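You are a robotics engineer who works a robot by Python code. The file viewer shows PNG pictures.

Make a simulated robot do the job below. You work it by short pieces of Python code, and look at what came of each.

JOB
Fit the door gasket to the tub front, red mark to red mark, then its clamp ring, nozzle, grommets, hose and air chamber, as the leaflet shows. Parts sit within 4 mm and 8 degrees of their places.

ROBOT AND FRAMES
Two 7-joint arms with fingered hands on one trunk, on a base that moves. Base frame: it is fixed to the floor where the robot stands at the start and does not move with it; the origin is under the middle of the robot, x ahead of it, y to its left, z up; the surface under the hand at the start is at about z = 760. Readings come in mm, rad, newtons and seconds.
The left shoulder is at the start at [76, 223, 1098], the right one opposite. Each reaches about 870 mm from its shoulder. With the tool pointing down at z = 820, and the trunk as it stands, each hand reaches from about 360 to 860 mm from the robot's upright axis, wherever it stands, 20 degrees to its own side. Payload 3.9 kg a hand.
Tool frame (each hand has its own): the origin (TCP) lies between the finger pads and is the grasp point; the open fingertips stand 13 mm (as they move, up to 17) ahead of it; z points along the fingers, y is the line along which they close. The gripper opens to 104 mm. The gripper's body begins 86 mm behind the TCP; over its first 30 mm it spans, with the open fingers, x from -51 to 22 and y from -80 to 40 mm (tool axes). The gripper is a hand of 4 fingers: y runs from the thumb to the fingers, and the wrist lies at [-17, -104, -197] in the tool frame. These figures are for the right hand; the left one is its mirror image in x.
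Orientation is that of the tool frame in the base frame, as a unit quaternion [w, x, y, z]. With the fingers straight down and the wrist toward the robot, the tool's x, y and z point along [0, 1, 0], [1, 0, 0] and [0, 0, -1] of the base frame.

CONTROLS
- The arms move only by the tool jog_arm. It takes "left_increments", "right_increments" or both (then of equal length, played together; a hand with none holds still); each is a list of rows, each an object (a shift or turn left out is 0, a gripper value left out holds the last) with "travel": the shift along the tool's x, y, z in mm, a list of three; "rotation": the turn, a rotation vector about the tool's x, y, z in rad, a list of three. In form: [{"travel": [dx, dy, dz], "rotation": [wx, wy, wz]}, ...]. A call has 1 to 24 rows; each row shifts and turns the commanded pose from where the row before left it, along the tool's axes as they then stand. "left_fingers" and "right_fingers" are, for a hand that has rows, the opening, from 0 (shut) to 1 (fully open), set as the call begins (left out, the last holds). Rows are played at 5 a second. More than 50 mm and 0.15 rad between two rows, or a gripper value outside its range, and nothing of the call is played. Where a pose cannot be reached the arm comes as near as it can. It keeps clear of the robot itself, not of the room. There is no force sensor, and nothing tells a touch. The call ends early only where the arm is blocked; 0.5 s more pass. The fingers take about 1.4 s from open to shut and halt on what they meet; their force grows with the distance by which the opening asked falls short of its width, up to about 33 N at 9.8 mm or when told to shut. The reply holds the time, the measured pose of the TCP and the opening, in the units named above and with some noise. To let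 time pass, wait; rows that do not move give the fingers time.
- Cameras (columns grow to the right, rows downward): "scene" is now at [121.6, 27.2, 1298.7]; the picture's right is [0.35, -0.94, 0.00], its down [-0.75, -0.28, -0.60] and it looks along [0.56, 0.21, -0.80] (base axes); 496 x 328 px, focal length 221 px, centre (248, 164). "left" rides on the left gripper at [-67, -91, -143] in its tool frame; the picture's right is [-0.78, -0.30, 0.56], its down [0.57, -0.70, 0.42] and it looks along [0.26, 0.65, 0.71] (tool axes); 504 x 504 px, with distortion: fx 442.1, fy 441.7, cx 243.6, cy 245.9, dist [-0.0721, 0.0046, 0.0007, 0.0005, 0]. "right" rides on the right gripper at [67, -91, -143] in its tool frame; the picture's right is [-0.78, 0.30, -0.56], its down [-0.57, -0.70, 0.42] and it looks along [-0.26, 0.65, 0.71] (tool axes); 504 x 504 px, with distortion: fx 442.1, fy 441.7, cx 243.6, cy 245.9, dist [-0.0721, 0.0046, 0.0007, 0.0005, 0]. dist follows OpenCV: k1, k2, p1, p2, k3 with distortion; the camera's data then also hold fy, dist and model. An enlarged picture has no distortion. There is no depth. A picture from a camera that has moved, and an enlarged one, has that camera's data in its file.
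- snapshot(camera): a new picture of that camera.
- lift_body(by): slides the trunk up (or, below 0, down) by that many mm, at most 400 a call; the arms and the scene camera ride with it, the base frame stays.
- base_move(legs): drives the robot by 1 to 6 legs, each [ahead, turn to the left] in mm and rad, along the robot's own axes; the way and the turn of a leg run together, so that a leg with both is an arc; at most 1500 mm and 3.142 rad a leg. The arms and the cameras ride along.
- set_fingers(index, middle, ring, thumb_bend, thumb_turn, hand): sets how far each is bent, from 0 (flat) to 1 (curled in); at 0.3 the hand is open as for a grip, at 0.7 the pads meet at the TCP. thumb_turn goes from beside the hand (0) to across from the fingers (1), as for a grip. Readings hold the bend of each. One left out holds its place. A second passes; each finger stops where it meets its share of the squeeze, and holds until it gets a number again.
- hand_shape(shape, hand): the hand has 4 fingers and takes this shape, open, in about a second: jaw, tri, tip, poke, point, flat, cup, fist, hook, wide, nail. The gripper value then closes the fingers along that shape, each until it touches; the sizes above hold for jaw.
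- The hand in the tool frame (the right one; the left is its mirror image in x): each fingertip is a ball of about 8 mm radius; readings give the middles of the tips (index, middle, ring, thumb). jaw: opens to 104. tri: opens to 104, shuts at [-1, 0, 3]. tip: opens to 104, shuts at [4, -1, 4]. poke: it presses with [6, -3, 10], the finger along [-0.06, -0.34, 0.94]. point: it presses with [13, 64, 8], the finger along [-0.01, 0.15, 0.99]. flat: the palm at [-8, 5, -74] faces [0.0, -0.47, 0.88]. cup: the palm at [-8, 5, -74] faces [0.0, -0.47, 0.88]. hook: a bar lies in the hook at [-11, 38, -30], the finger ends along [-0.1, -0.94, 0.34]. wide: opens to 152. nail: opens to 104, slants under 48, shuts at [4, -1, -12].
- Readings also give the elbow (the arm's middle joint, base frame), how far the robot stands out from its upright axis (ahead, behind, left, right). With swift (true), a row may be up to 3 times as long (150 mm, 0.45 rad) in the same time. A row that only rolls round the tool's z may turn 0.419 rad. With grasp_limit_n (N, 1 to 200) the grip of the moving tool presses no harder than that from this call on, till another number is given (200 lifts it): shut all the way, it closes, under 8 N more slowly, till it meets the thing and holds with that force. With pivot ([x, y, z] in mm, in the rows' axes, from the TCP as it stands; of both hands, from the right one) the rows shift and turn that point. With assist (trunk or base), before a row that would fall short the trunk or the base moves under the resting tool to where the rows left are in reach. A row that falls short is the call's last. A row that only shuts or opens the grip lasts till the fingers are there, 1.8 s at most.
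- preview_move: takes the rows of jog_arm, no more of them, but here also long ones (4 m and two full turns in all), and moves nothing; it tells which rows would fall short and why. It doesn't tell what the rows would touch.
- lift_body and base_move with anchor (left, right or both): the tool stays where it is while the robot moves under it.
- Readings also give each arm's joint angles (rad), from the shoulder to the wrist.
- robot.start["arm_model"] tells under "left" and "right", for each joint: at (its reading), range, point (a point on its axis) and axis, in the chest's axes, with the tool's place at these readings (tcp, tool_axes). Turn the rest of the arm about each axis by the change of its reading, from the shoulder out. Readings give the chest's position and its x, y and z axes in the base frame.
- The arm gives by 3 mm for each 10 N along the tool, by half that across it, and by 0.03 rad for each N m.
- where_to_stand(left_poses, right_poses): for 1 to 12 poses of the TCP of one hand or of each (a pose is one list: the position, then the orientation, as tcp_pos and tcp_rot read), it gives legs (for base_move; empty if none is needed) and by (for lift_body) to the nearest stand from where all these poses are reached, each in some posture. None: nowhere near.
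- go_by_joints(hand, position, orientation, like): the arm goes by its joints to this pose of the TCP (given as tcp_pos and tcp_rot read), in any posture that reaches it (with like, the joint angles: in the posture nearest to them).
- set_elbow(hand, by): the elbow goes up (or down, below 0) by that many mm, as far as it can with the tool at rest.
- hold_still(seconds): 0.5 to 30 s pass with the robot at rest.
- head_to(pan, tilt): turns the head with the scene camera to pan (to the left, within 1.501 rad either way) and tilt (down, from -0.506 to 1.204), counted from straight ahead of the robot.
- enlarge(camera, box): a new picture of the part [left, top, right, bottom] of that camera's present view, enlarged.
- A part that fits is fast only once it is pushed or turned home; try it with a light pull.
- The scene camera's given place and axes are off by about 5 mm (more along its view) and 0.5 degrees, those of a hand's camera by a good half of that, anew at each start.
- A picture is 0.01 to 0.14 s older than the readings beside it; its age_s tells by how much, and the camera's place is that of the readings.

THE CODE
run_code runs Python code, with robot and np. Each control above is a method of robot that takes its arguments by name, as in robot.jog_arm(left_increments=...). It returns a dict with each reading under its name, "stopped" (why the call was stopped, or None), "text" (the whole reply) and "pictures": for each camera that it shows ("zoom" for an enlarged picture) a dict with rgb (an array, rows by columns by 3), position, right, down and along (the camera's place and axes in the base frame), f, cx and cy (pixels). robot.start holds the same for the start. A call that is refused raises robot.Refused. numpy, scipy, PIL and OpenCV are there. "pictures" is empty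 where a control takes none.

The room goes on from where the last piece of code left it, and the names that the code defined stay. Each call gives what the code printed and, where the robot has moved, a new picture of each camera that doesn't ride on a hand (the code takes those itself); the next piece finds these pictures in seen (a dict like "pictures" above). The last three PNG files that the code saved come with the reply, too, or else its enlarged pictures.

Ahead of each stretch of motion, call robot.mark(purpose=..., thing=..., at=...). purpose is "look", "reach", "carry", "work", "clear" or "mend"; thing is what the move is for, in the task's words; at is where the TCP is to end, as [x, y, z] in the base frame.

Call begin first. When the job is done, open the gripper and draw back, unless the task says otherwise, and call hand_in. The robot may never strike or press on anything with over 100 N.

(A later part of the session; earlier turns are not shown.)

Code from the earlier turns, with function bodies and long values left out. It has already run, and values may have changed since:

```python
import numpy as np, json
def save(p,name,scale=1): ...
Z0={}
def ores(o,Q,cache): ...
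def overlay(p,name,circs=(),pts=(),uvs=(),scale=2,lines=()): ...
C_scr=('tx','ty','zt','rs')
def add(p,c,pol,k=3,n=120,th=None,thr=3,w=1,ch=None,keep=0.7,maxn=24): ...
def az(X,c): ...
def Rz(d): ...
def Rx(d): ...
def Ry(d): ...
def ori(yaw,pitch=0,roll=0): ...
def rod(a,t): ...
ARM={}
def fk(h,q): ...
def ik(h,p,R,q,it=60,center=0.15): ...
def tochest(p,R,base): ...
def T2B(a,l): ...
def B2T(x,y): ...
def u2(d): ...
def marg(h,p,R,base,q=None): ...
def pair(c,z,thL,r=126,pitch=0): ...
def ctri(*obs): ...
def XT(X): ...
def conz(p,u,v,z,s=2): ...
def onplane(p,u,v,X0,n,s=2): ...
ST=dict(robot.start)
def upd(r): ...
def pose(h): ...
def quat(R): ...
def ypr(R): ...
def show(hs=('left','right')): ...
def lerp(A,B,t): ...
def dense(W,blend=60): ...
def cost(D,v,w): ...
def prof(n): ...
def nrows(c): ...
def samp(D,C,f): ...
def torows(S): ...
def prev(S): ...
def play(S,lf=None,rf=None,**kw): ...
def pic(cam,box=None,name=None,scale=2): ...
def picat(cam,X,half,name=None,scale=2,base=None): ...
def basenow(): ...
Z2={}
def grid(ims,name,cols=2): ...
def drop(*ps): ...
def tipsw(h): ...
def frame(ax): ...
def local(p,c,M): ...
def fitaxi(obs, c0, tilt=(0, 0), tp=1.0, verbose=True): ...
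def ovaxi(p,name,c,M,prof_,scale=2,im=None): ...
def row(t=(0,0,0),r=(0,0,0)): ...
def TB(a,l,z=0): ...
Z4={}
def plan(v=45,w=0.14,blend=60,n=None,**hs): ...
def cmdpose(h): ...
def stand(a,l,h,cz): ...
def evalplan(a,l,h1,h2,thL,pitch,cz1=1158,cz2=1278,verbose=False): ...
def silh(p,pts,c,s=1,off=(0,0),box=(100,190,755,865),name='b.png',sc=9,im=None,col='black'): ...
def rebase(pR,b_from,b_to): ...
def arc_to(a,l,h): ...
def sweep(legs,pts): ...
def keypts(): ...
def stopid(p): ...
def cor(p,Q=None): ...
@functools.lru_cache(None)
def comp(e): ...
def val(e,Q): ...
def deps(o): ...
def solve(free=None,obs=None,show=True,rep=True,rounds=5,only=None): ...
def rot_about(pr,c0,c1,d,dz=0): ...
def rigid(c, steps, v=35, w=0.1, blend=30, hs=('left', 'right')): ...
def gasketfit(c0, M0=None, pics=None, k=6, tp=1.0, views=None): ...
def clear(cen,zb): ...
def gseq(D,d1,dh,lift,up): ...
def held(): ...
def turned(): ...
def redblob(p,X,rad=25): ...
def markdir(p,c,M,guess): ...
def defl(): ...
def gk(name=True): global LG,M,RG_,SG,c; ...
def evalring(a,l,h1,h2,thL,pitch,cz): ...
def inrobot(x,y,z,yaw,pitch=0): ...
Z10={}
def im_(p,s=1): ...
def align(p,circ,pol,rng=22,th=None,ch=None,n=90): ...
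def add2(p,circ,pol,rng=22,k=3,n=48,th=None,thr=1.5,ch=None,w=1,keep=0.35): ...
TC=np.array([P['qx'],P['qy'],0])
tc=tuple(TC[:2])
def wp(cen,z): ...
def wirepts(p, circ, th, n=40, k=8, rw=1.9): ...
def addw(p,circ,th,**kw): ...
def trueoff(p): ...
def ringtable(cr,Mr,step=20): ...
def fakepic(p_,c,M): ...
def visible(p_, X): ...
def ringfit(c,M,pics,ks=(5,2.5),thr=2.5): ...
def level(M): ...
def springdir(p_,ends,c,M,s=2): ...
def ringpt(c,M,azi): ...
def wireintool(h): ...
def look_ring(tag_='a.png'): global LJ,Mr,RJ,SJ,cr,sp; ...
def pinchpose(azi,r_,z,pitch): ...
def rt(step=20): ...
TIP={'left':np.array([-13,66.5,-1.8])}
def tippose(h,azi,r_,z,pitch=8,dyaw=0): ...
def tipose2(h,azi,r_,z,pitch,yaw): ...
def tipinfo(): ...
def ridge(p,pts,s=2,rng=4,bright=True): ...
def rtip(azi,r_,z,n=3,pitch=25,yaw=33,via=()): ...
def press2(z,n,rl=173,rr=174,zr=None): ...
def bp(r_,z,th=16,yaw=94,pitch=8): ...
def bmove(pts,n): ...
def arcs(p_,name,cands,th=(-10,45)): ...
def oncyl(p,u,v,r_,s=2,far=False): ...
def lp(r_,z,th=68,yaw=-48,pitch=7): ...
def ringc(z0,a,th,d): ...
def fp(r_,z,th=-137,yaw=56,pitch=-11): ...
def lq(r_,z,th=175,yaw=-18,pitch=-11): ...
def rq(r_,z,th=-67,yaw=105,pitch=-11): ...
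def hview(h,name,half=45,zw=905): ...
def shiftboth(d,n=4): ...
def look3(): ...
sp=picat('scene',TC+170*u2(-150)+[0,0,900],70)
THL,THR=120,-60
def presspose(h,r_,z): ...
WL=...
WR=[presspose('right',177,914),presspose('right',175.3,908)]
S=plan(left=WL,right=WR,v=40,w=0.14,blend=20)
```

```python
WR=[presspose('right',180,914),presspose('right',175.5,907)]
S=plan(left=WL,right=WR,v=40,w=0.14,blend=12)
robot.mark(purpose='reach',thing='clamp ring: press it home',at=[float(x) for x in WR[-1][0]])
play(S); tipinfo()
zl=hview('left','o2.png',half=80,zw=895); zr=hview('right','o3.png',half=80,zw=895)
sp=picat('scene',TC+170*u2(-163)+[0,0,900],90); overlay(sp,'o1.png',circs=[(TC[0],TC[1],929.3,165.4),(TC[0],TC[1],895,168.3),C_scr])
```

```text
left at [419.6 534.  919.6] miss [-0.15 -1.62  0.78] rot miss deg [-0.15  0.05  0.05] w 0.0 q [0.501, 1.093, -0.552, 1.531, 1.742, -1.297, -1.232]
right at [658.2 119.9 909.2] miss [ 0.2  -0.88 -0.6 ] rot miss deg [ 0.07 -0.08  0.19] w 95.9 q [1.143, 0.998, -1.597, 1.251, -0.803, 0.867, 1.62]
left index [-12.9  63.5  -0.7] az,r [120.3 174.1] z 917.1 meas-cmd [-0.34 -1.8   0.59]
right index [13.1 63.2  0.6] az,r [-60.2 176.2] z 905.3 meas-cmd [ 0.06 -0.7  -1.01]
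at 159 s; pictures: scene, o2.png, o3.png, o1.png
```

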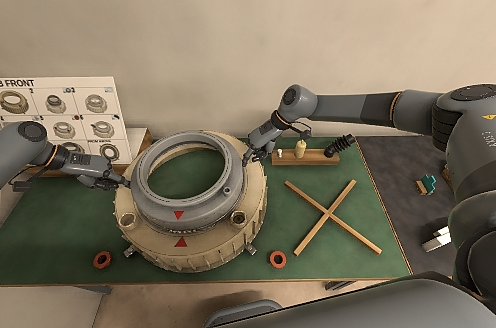

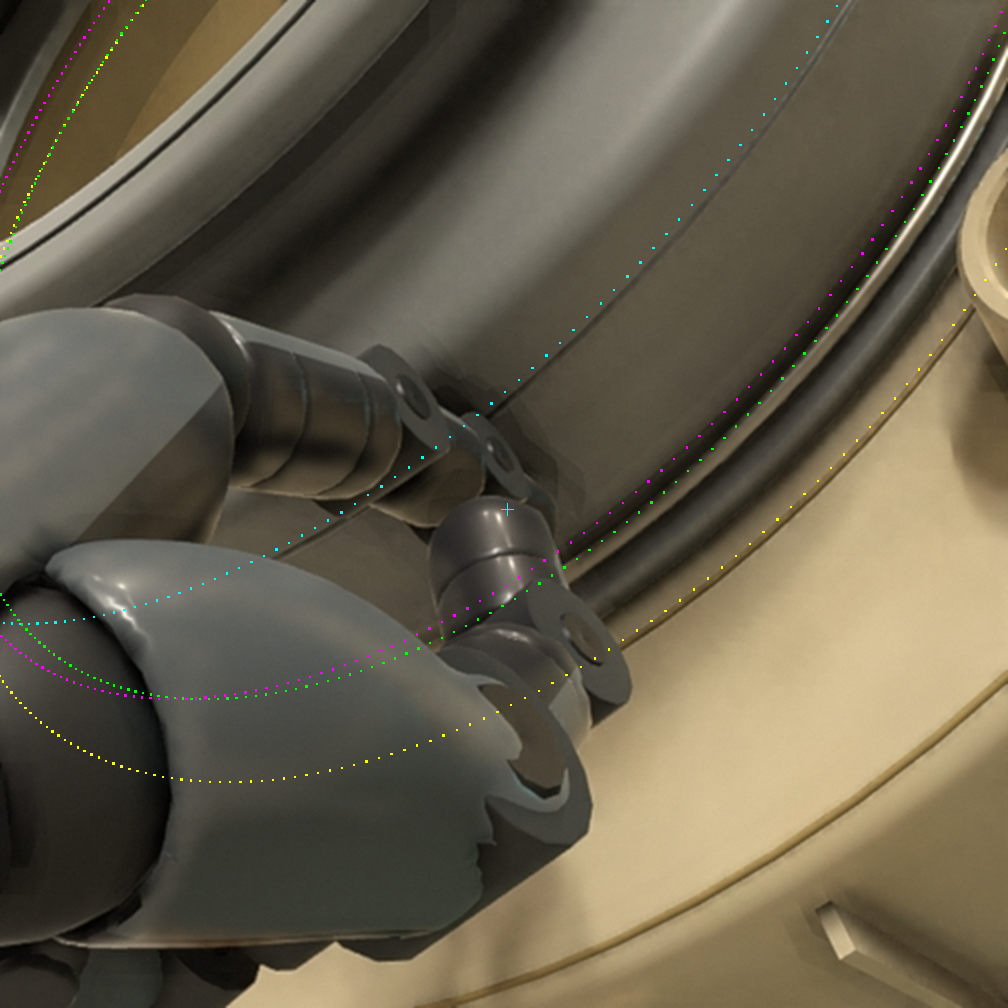

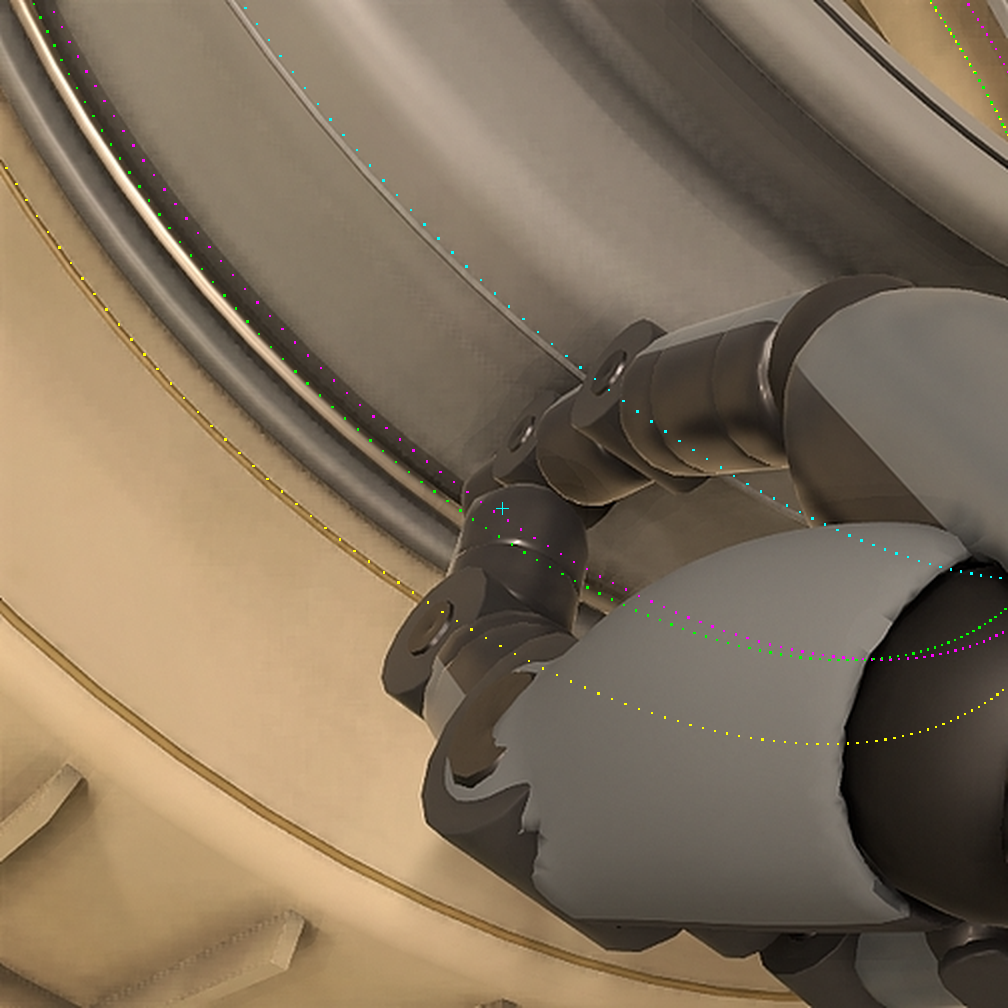

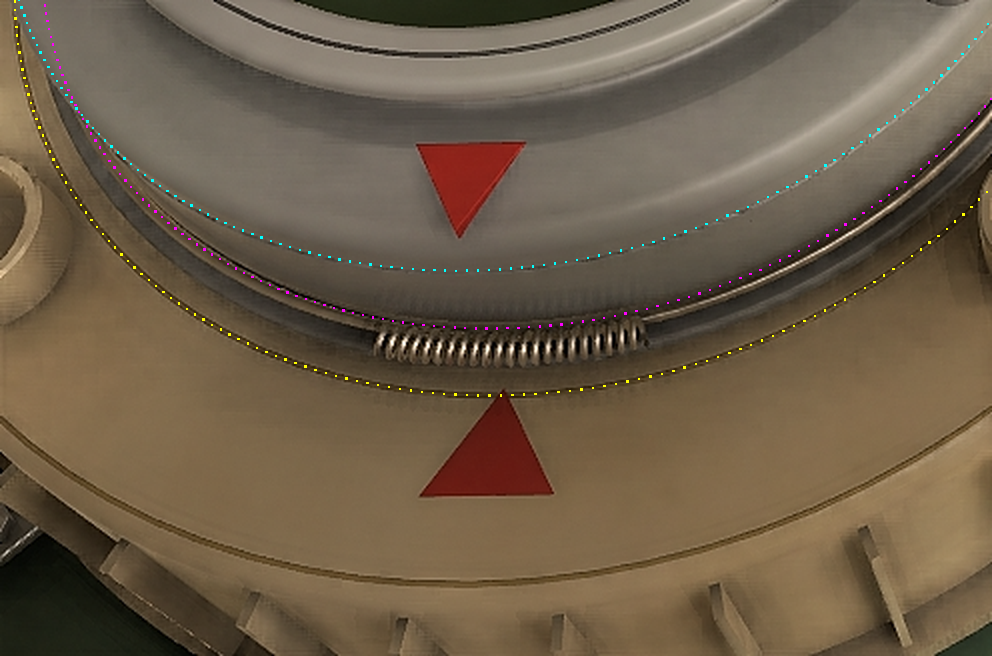

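```python
robot.mark(purpose='work',thing='clamp ring: press it home',at=[float(x) for x in presspose('right',174.5,897)[0]])
S=plan(left=[presspose('left',175.5,902),presspose('left',175.5,890)],right=[presspose('right',174,902),presspose('right',174,890)],n=7,blend=2); play(S); tipinfo()
zl=hview('left','o2.png',half=45,zw=890); zr=hview('right','o3.png',half=45,zw=890)
sp2=picat('scene',TC+170*u2(-163)+[0,0,900],90); overlay(sp2,'o1.png',circs=[(TC[0],TC[1],929.3,165.4),(TC[0],TC[1],895,168.3),C_scr])
```

```text
left at [419.  534.4 897.4] miss [-0.75 -1.22  4.58] rot miss deg [-0.57 -0.56  0.3 ] w 0.0 q [0.492, 1.054, -0.562, 1.475, 1.731, -1.279, -1.278]
right at [657.1 122.9 897.8] miss [-0.15  0.82  5.  ] rot miss deg [1.05 0.27 0.08] w 95.9 q [1.114, 0.967, -1.587, 1.21, -0.784, 0.862, 1.583]
left index [-12.9  63.5  -0.7] az,r [120.3 174.7] z 895.6 meas-cmd [-0.71 -1.21  4.46]
right index [13.1 63.2  0.6] az,r [-60. 173.] z 895.0 meas-cmd [-0.14  0.76  5.13]
at 161 s; pictures: scene, o2.png, o3.png, o1.png
```

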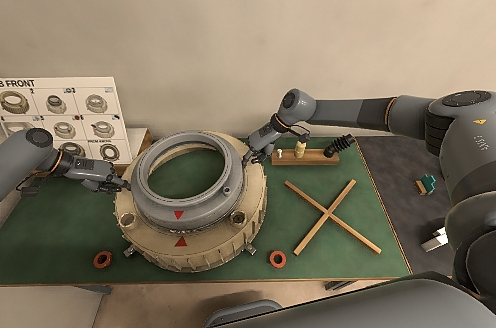

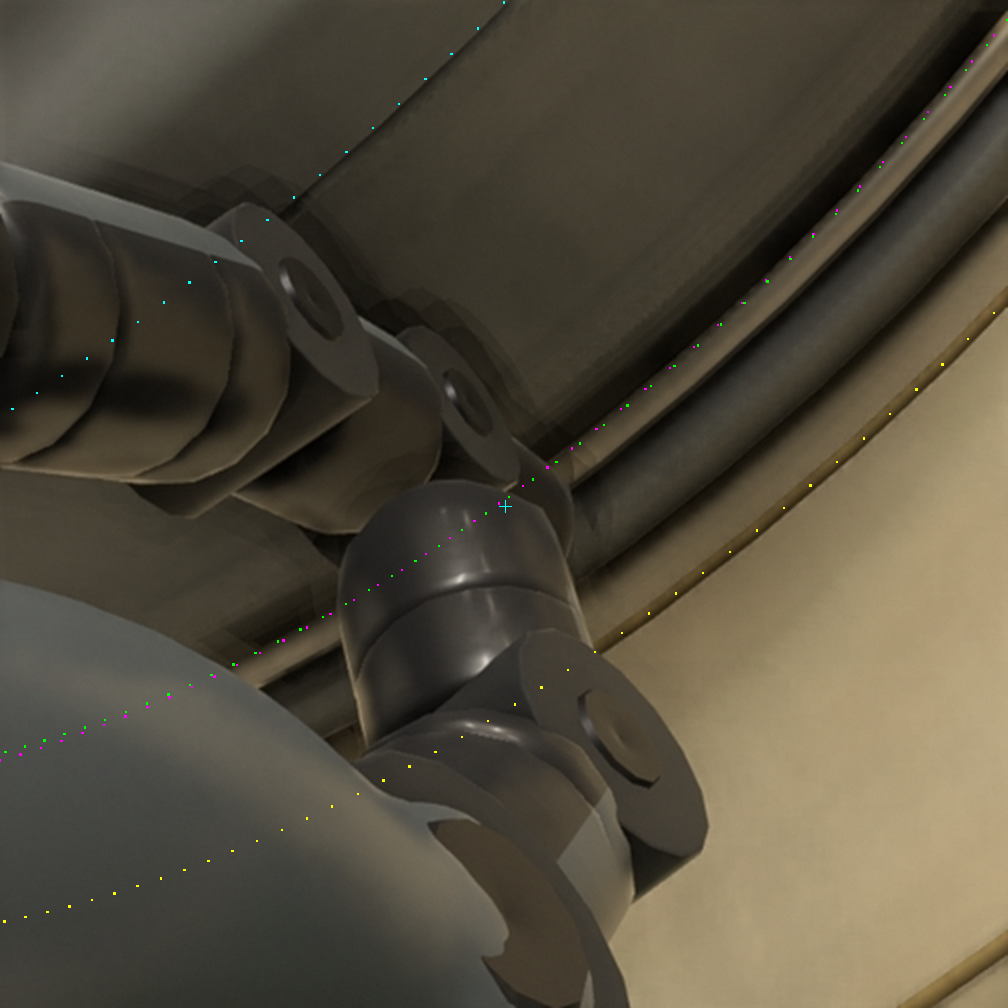

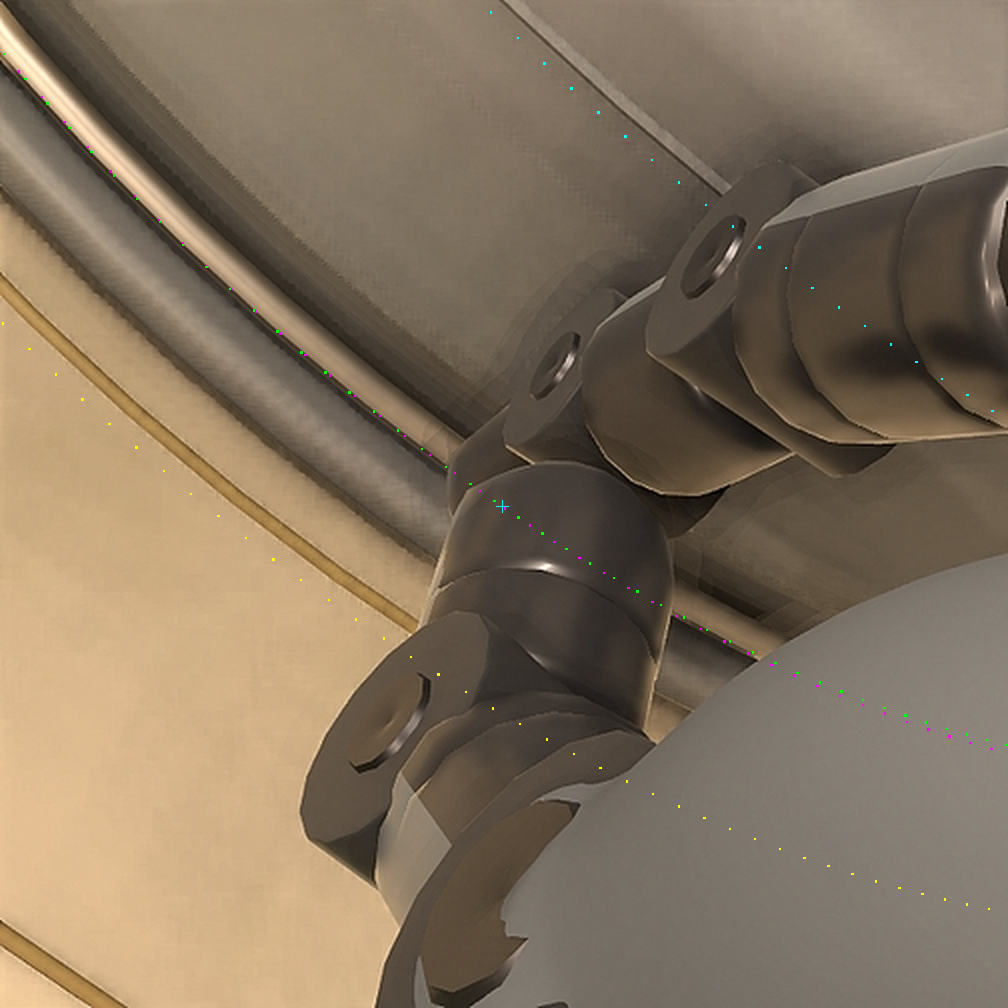

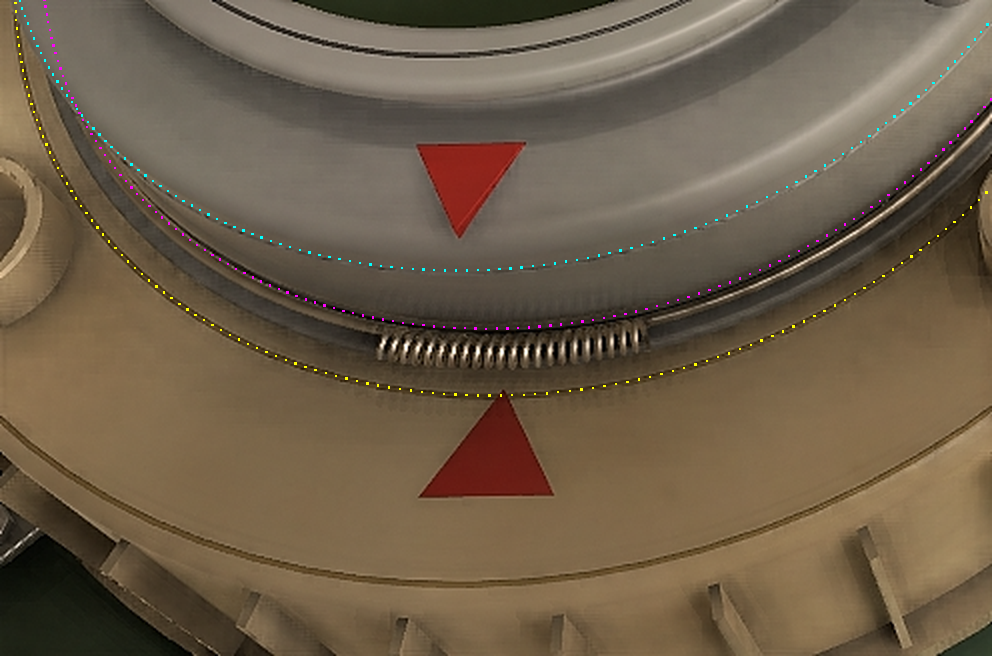

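```python
spA=picat('scene',TC+170*u2(-163)+[0,0,890],40)
S=plan(left=[presspose('left',175.3,885.5)],right=[presspose('right',174,885.5)],n=3); play(S); tipinfo()
spB=picat('scene',TC+170*u2(-163)+[0,0,890],40)
overlay(spA,'o1.png',circs=[(TC[0],TC[1],929.3,165.4),(TC[0],TC[1],889,168.5),C_scr]); overlay(spB,'o2.png',circs=[(TC[0],TC[1],929.3,165.4),(TC[0],TC[1],889,168.5),C_scr])
zr=hview('right','o3.png',half=45,zw=890)
```

```text
left at [418.5 535.6 897.9] miss [-1.35  0.15  9.58] rot miss deg [-1.54 -0.95  0.16] w 0.0 q [0.496, 1.042, -0.557, 1.454, 1.745, -1.285, -1.297]
right at [658.  122.9 896.7] miss [0.75 0.82 8.4 ] rot miss deg [ 1.78  0.67 -0.06] w 0.0 q [1.101, 0.965, -1.578, 1.201, -0.77, 0.864, 1.566]
left index [-12.3  62.3   0.1] az,r [120.1 177.3] z 896.5 meas-cmd [-1.28  0.38  9.41]
right index [13.1 63.2  0.6] az,r [-59.7 173.4] z 894.8 meas-cmd [0.67 0.89 8.33]
at 162 s; pictures: scene, o1.png, o2.png, o3.png
```

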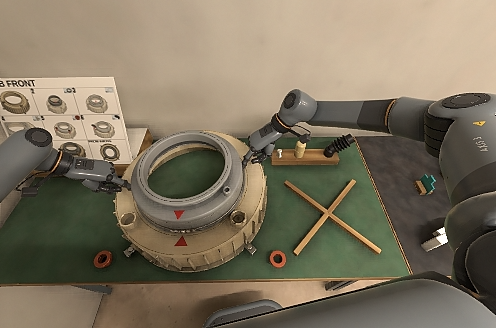

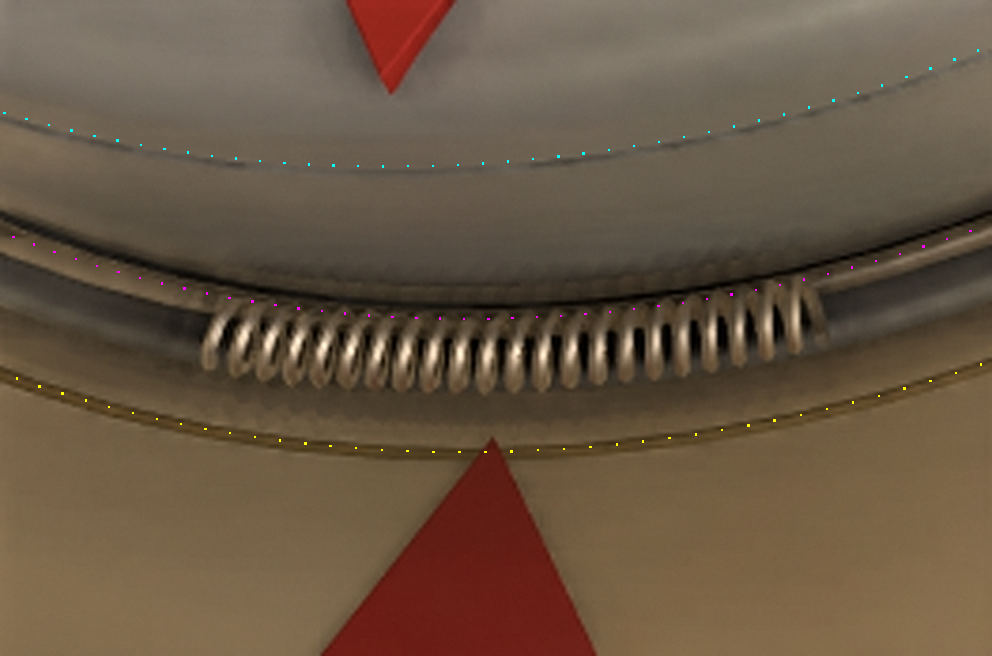

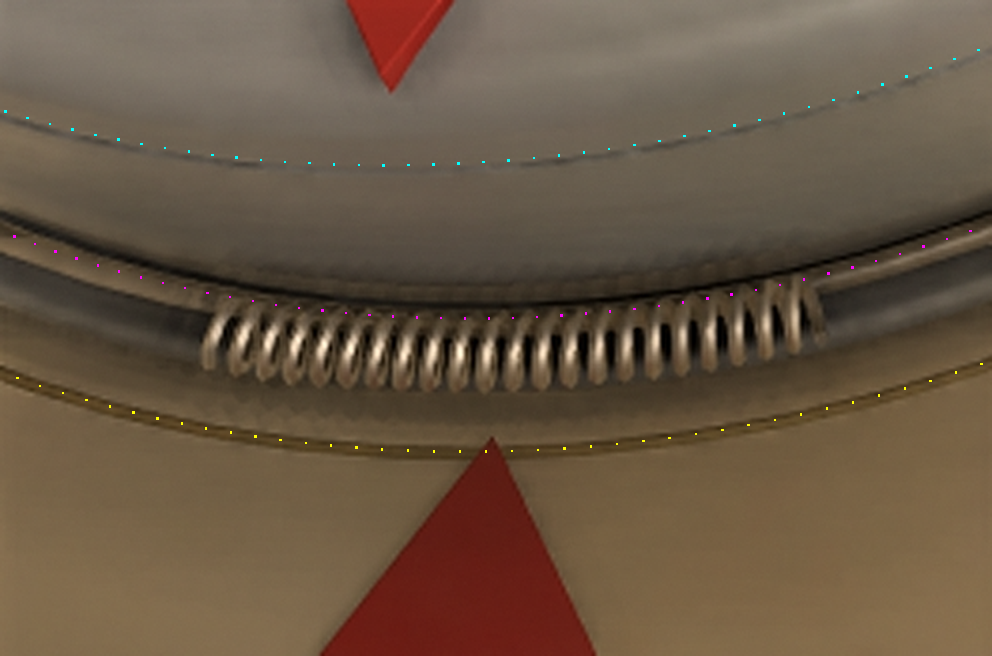

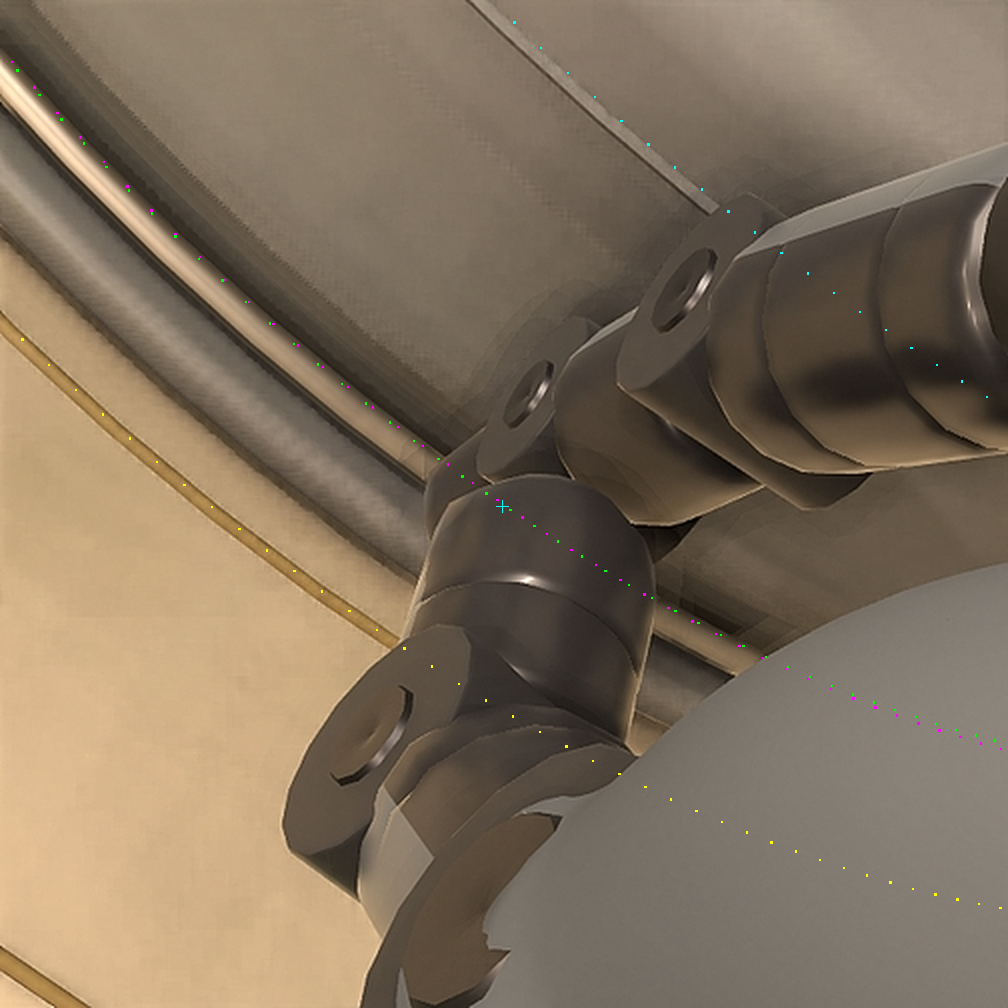

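```python
for u,v in [(212,338),(812,308)]: print(az(conz(spB,u,v,890.5),tc))
s0=pic('scene'); Nz0=np.array([786.8,81.5,810])
n0=picat('scene',Nz0,45,'o1.png',base=s0)
print(type(Z0),Z0.keys(),Z2.keys(),Z4.keys(),Z10.keys())
save(Z4['noz'],'o2.png',2); save(Z2['noz'],'o3.png',2)
```

```text
(-174.34228485212168, 174.16529395542725)
(-150.15750292744326, 172.9949978396503)
<class 'dict'> dict_keys(['ring', 'hold', 'noz', 'cham', 'hose', 'tubL', 'tubR', 'grom', 'scr']) dict_keys(['leaf', 'p3', 'gask', 'p4', 'above', 'hold', 'tub', 'grom', 'sockL', 'sockR', 'ring', 'noz', 'cham', 'hose', 'kmark', 'mark']) dict_keys(['g', 'noz', 't', 'mark', 'sg']) dict_keys(['Sboss', 'Ssock', 'Lboss', 'Lsock', 'Rboss', 'Rsock', 'Sring', 'Sk', 'Lring', 'Rring', 'Lhose', 'Lcham', 'Shose', 'Snoz', 'Lk', 'Rk', 'Sgr', 'Sgl', 'Lgr'])
at 162 s; pictures: o1.png, o2.png, o3.png
```

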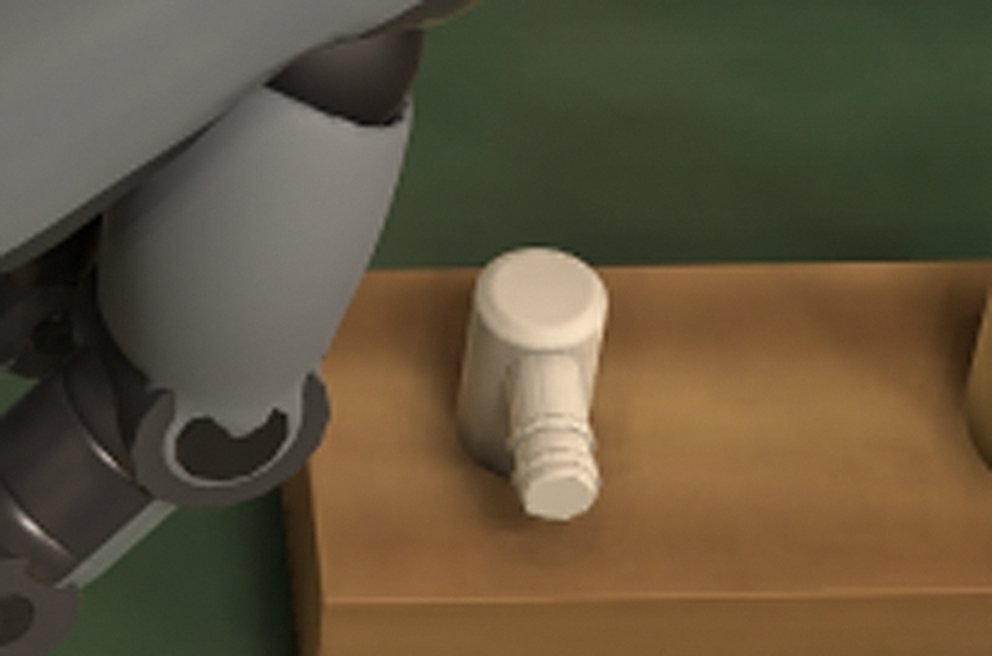

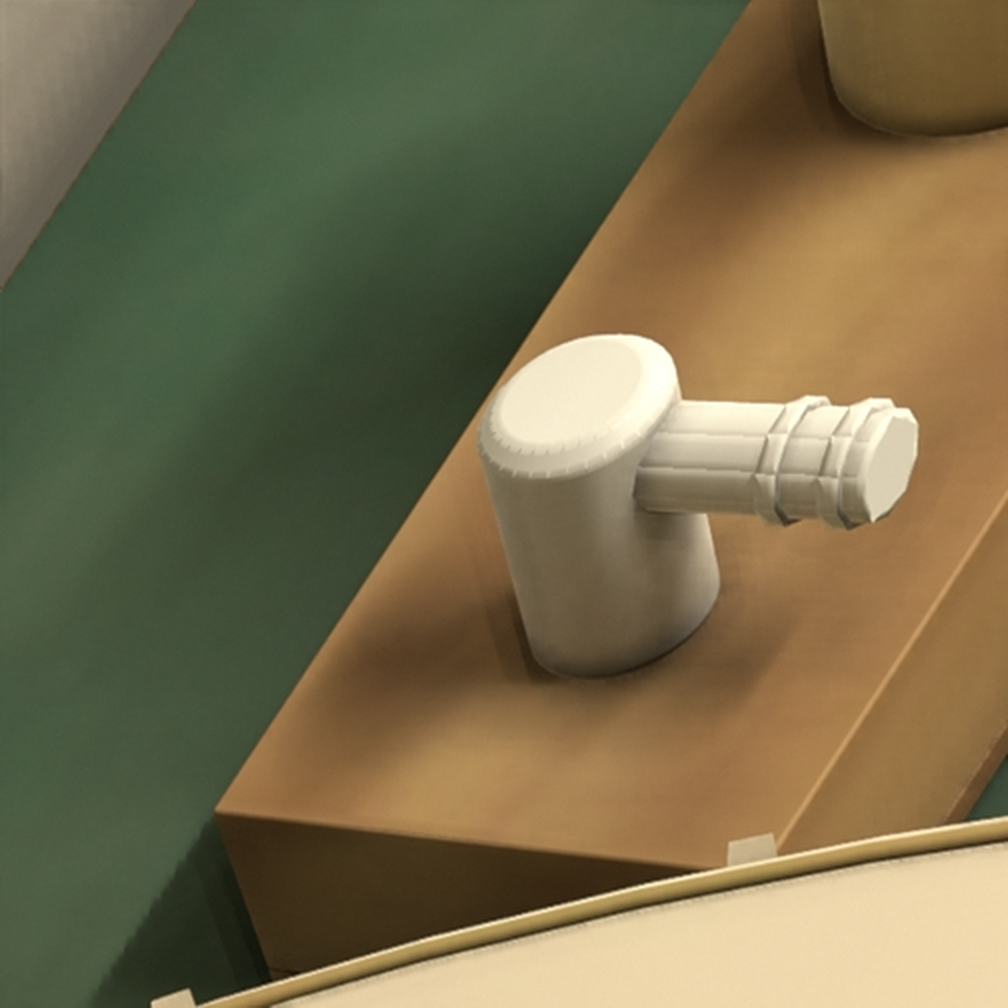

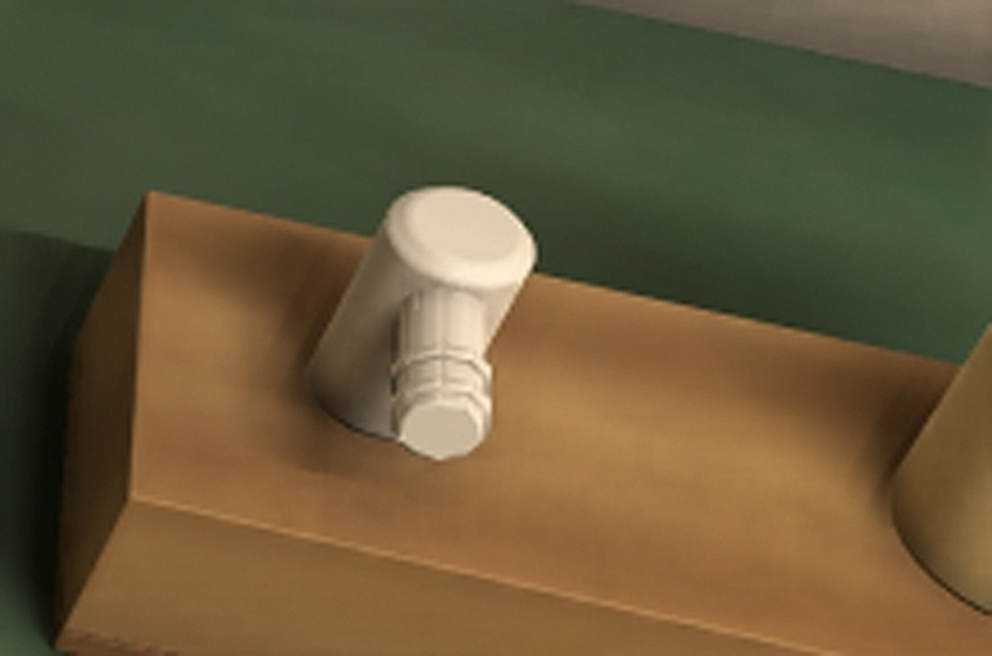

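```python
A_,B_,C_=n0,Z4['noz'],Z2['noz']
top=ctri((A_,541,290),(B_,574,394),(C_,462,229)); end=ctri((A_,559,497),(B_,891,465),(C_,444,431))
print(top,end)
top=np.array(top[0] if isinstance(top,tuple) else top); end=np.array(end[0] if isinstance(end,tuple) else end)
print(az(end,top[:2]), XT(top))
for p_,n_ in((A_,'o1.png'),(B_,'o2.png'),(C_,'o3.png')):
    overlay(p_,n_,circs=[(top[0],top[1],top[2],7),(top[0],top[1],top[2]-2.5,9.3),(top[0],top[1],790.5,9.3)],pts=[top,end])
```

```text
(array([786.11,  76.46, 820.7 ]), [0.15, 0.39, 0.4]) (array([757.99,  67.48, 812.83]), [0.28, 0.29, 0.07])
(-162.28855412457472, 29.51636438279262) [ 774.92 -152.66  820.7 ]
at 162 s; pictures: o1.png, o2.png, o3.png
```

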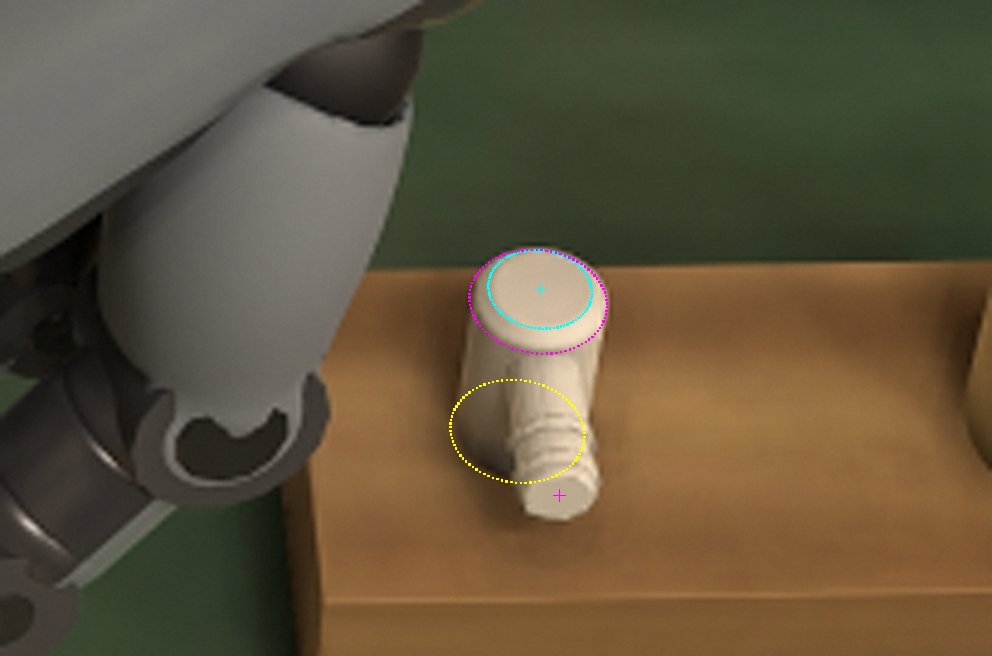

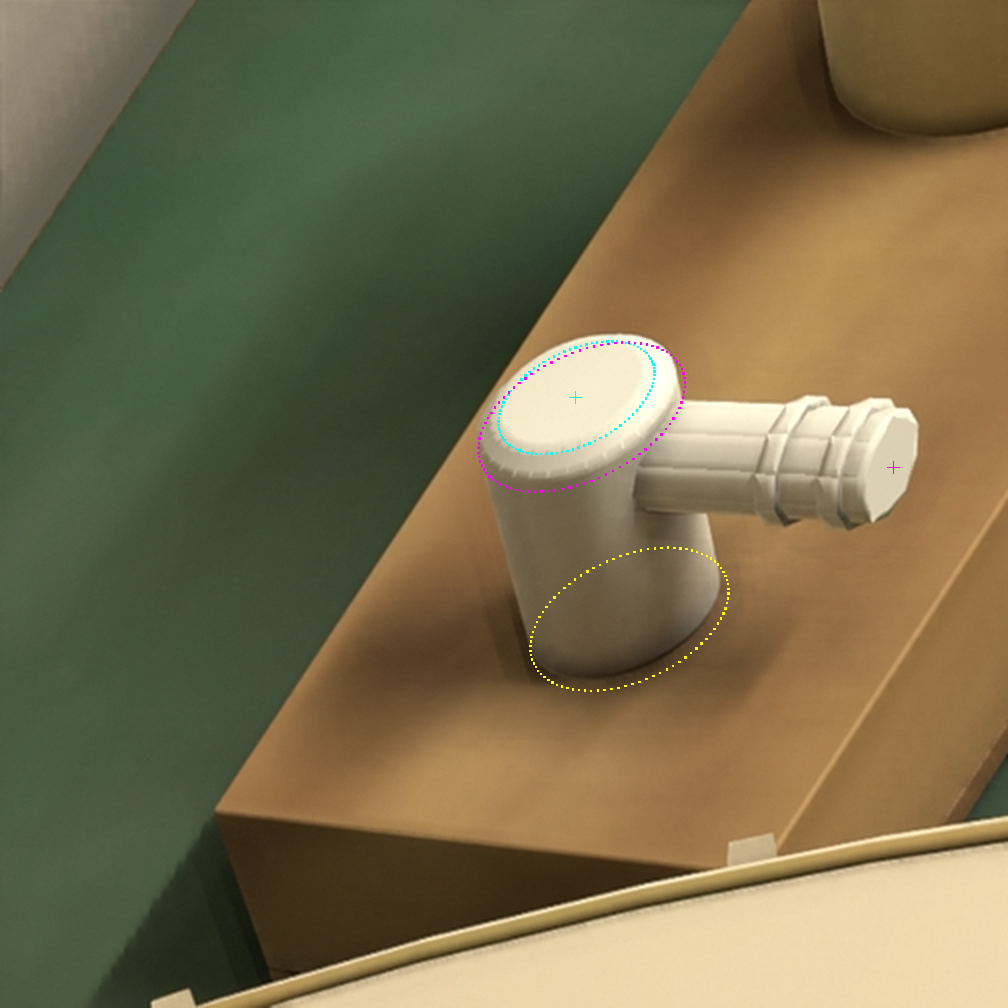

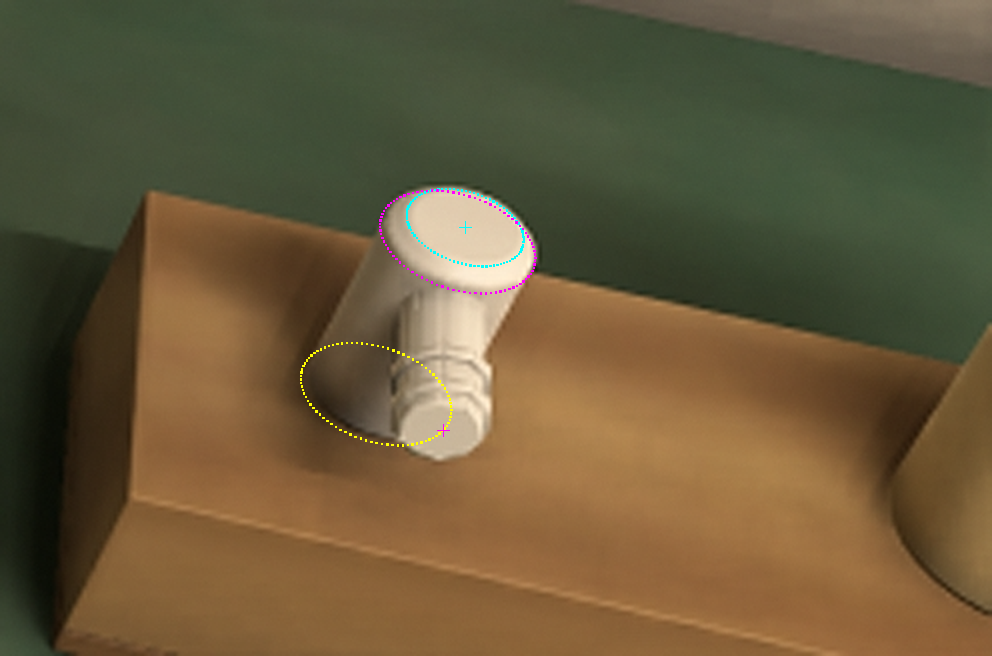

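```python
NZ=np.array([786.1,76.4,820.7]); BOSS=np.array([483.1,178.25,965.0])
def npose(z,yaw=90.7,c=NZ): return np.array([c[0],c[1],z]),ori(yaw,0)
q=np.array(ST['right_joint angles'])
for nm,(p,R) in dict(hover=npose(870),grasp=npose(814),lift=npose(900),mid=(np.array([650,90,1040.]),ori(118,0)),boss=npose(1030,145,BOSS),home=npose(985,145,BOSS)).items():
    m,q,_=marg('right',p,R,basenow(),q); print(nm,round(m,2),np.round(q,2), round(marg('right',p,R,basenow())[0],2))
W=[presspose('right',180,925),npose(885,95,[775,72]),npose(865),npose(814),npose(880),(np.array([680,70,1040.]),ori(118,0)),npose(1035,145,BOSS),npose(985,145,BOSS)]
S=plan(right=W,v=60,w=0.2,blend=10); r=prev(S)
```

```text
hover 0.27 [ 1.    0.83 -1.47  0.72 -0.64  0.86  1.61] 0.63
grasp -0.04 [ 0.93  0.63 -1.44  0.41 -0.59  0.91  1.45] 0.38
lift 0.36 [ 1.01  0.9  -1.41  0.81 -0.74  0.88  1.69] 0.72
mid 0.93 [ 1.16  1.24 -1.36  1.47 -0.86  1.07  1.76] 0.68
boss 0.83 [ 1.26  0.98 -1.41  1.68 -0.99  1.08  1.8 ] 0.49
home 0.88 [ 1.19  0.94 -1.44  1.63 -1.03  1.03  1.75] 0.53
15 rows: every row is in reach
right fingertips at the last pose, as now bent (base frame): [[424.0, 204.0, 985.0], [495.0, 183.0, 1041.0], [508.0, 197.0, 1046.0], [448.0, 181.0, 1011.0]]
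at 162 s; pictures: scene
```

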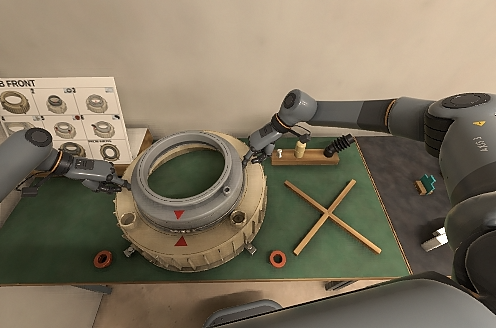

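```python
CH0=TB(777,-232,830); HO0=TB(777,-390,830)
c0=picat('scene',CH0,65,'o1.png',base=s0); save(Z10['Lcham'],'o2.png',2); save(Z2['cham'],'o3.png',2)
```

```text
at 162 s; pictures: o1.png, o2.png, o3.png
```

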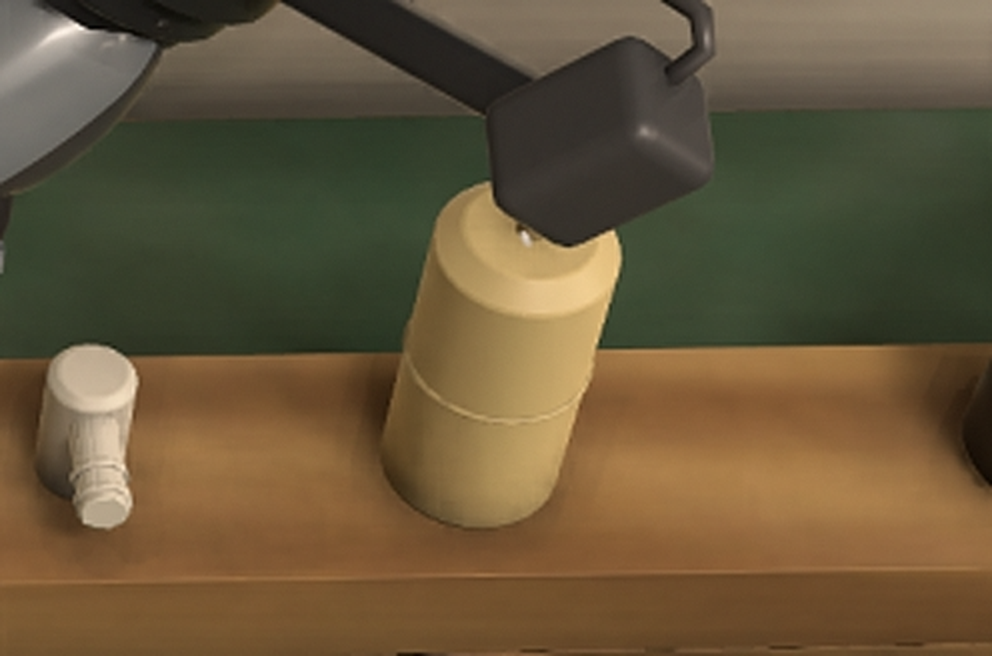

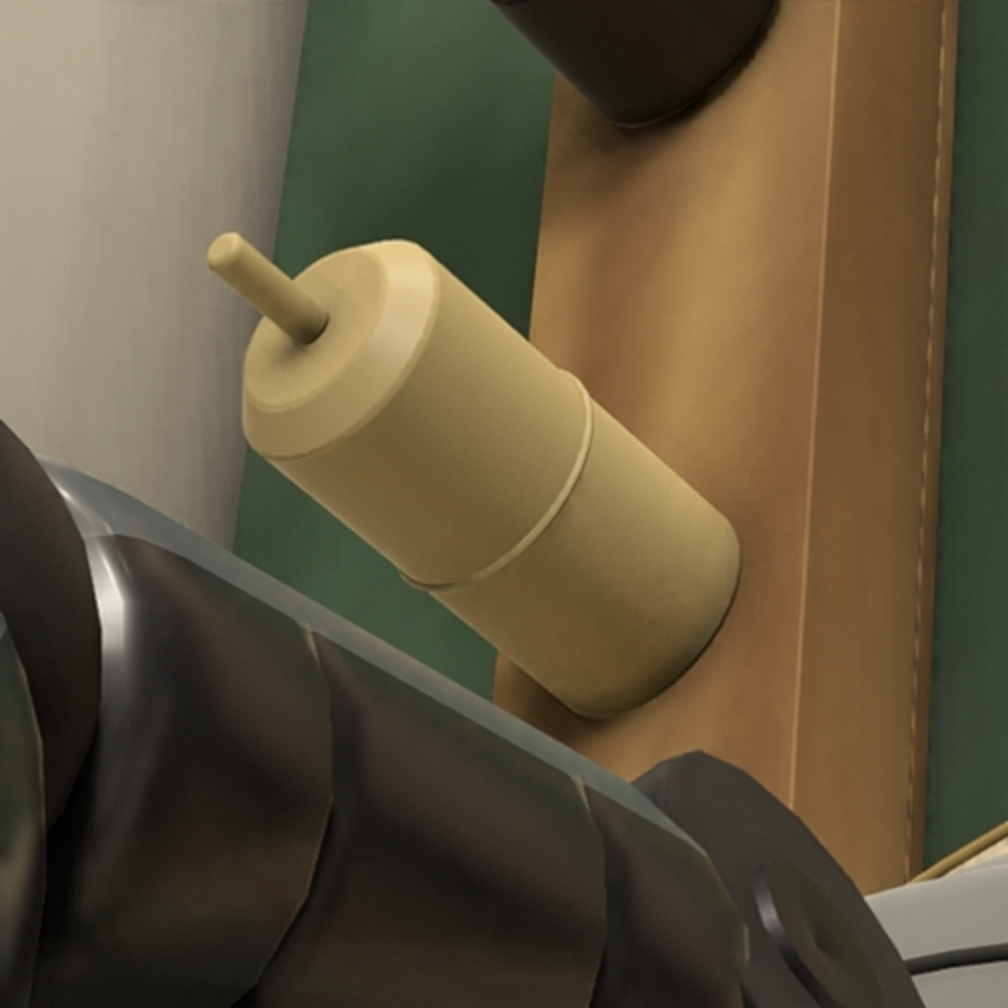

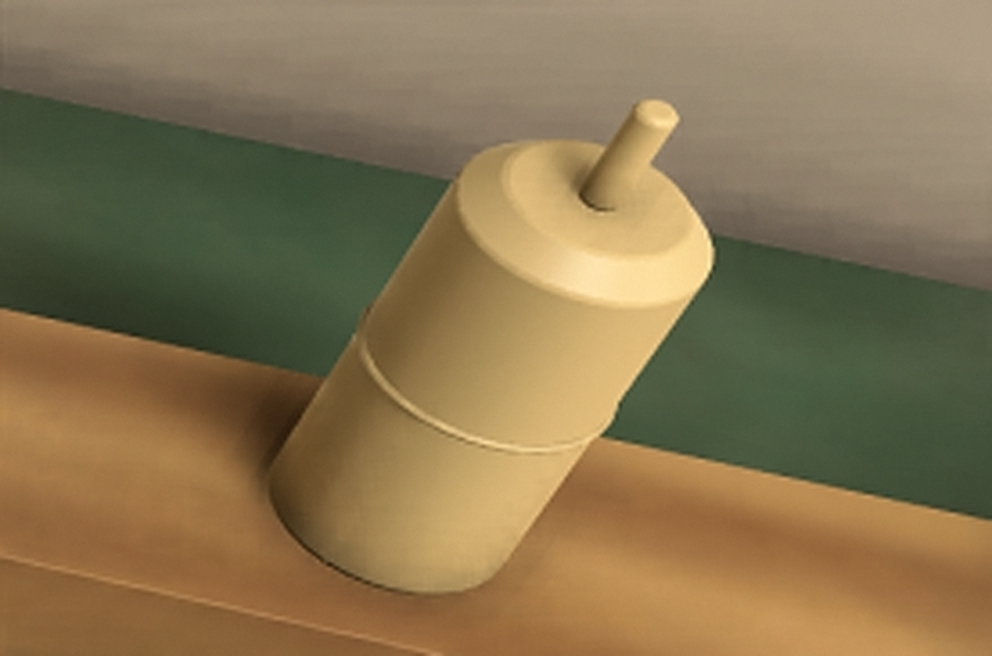

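```python
B_,C_=Z10['Lcham'],Z2['cham']
nip=ctri((B_,224,250),(C_,657,114)); ctop=ctri((B_,313,328),(C_,599,195)); print(nip,ctop)
CH=np.array(ctop[0])
for p_,n_ in((c0,'o1.png'),(B_,'o2.png'),(C_,'o3.png')):
    overlay(p_,n_,circs=[(CH[0],CH[1],CH[2],13.5),(CH[0],CH[1],CH[2]-5,18.5),(CH[0],CH[1],792,18.5)],pts=[nip[0],CH])
for yaw in(90.7,75,60):
    p,R=npose(814,yaw); print(yaw,R.T@(CH-p),R.T@(np.array(nip[0])-p))
```

```text
(array([807.99,  -0.21, 878.77]), [0.12, 0.12]) (array([807.97,   0.16, 861.94]), [0.34, 0.34])
90.7 [-20.93 -76.5  -47.94] [-20.96 -76.87 -64.77]
75 [-40.85 -67.98 -47.94] [-40.98 -68.34 -64.77]
60 [-57.06 -55.09 -47.94] [-57.27 -55.4  -64.77]
at 162 s; pictures: o1.png, o2.png, o3.png
```

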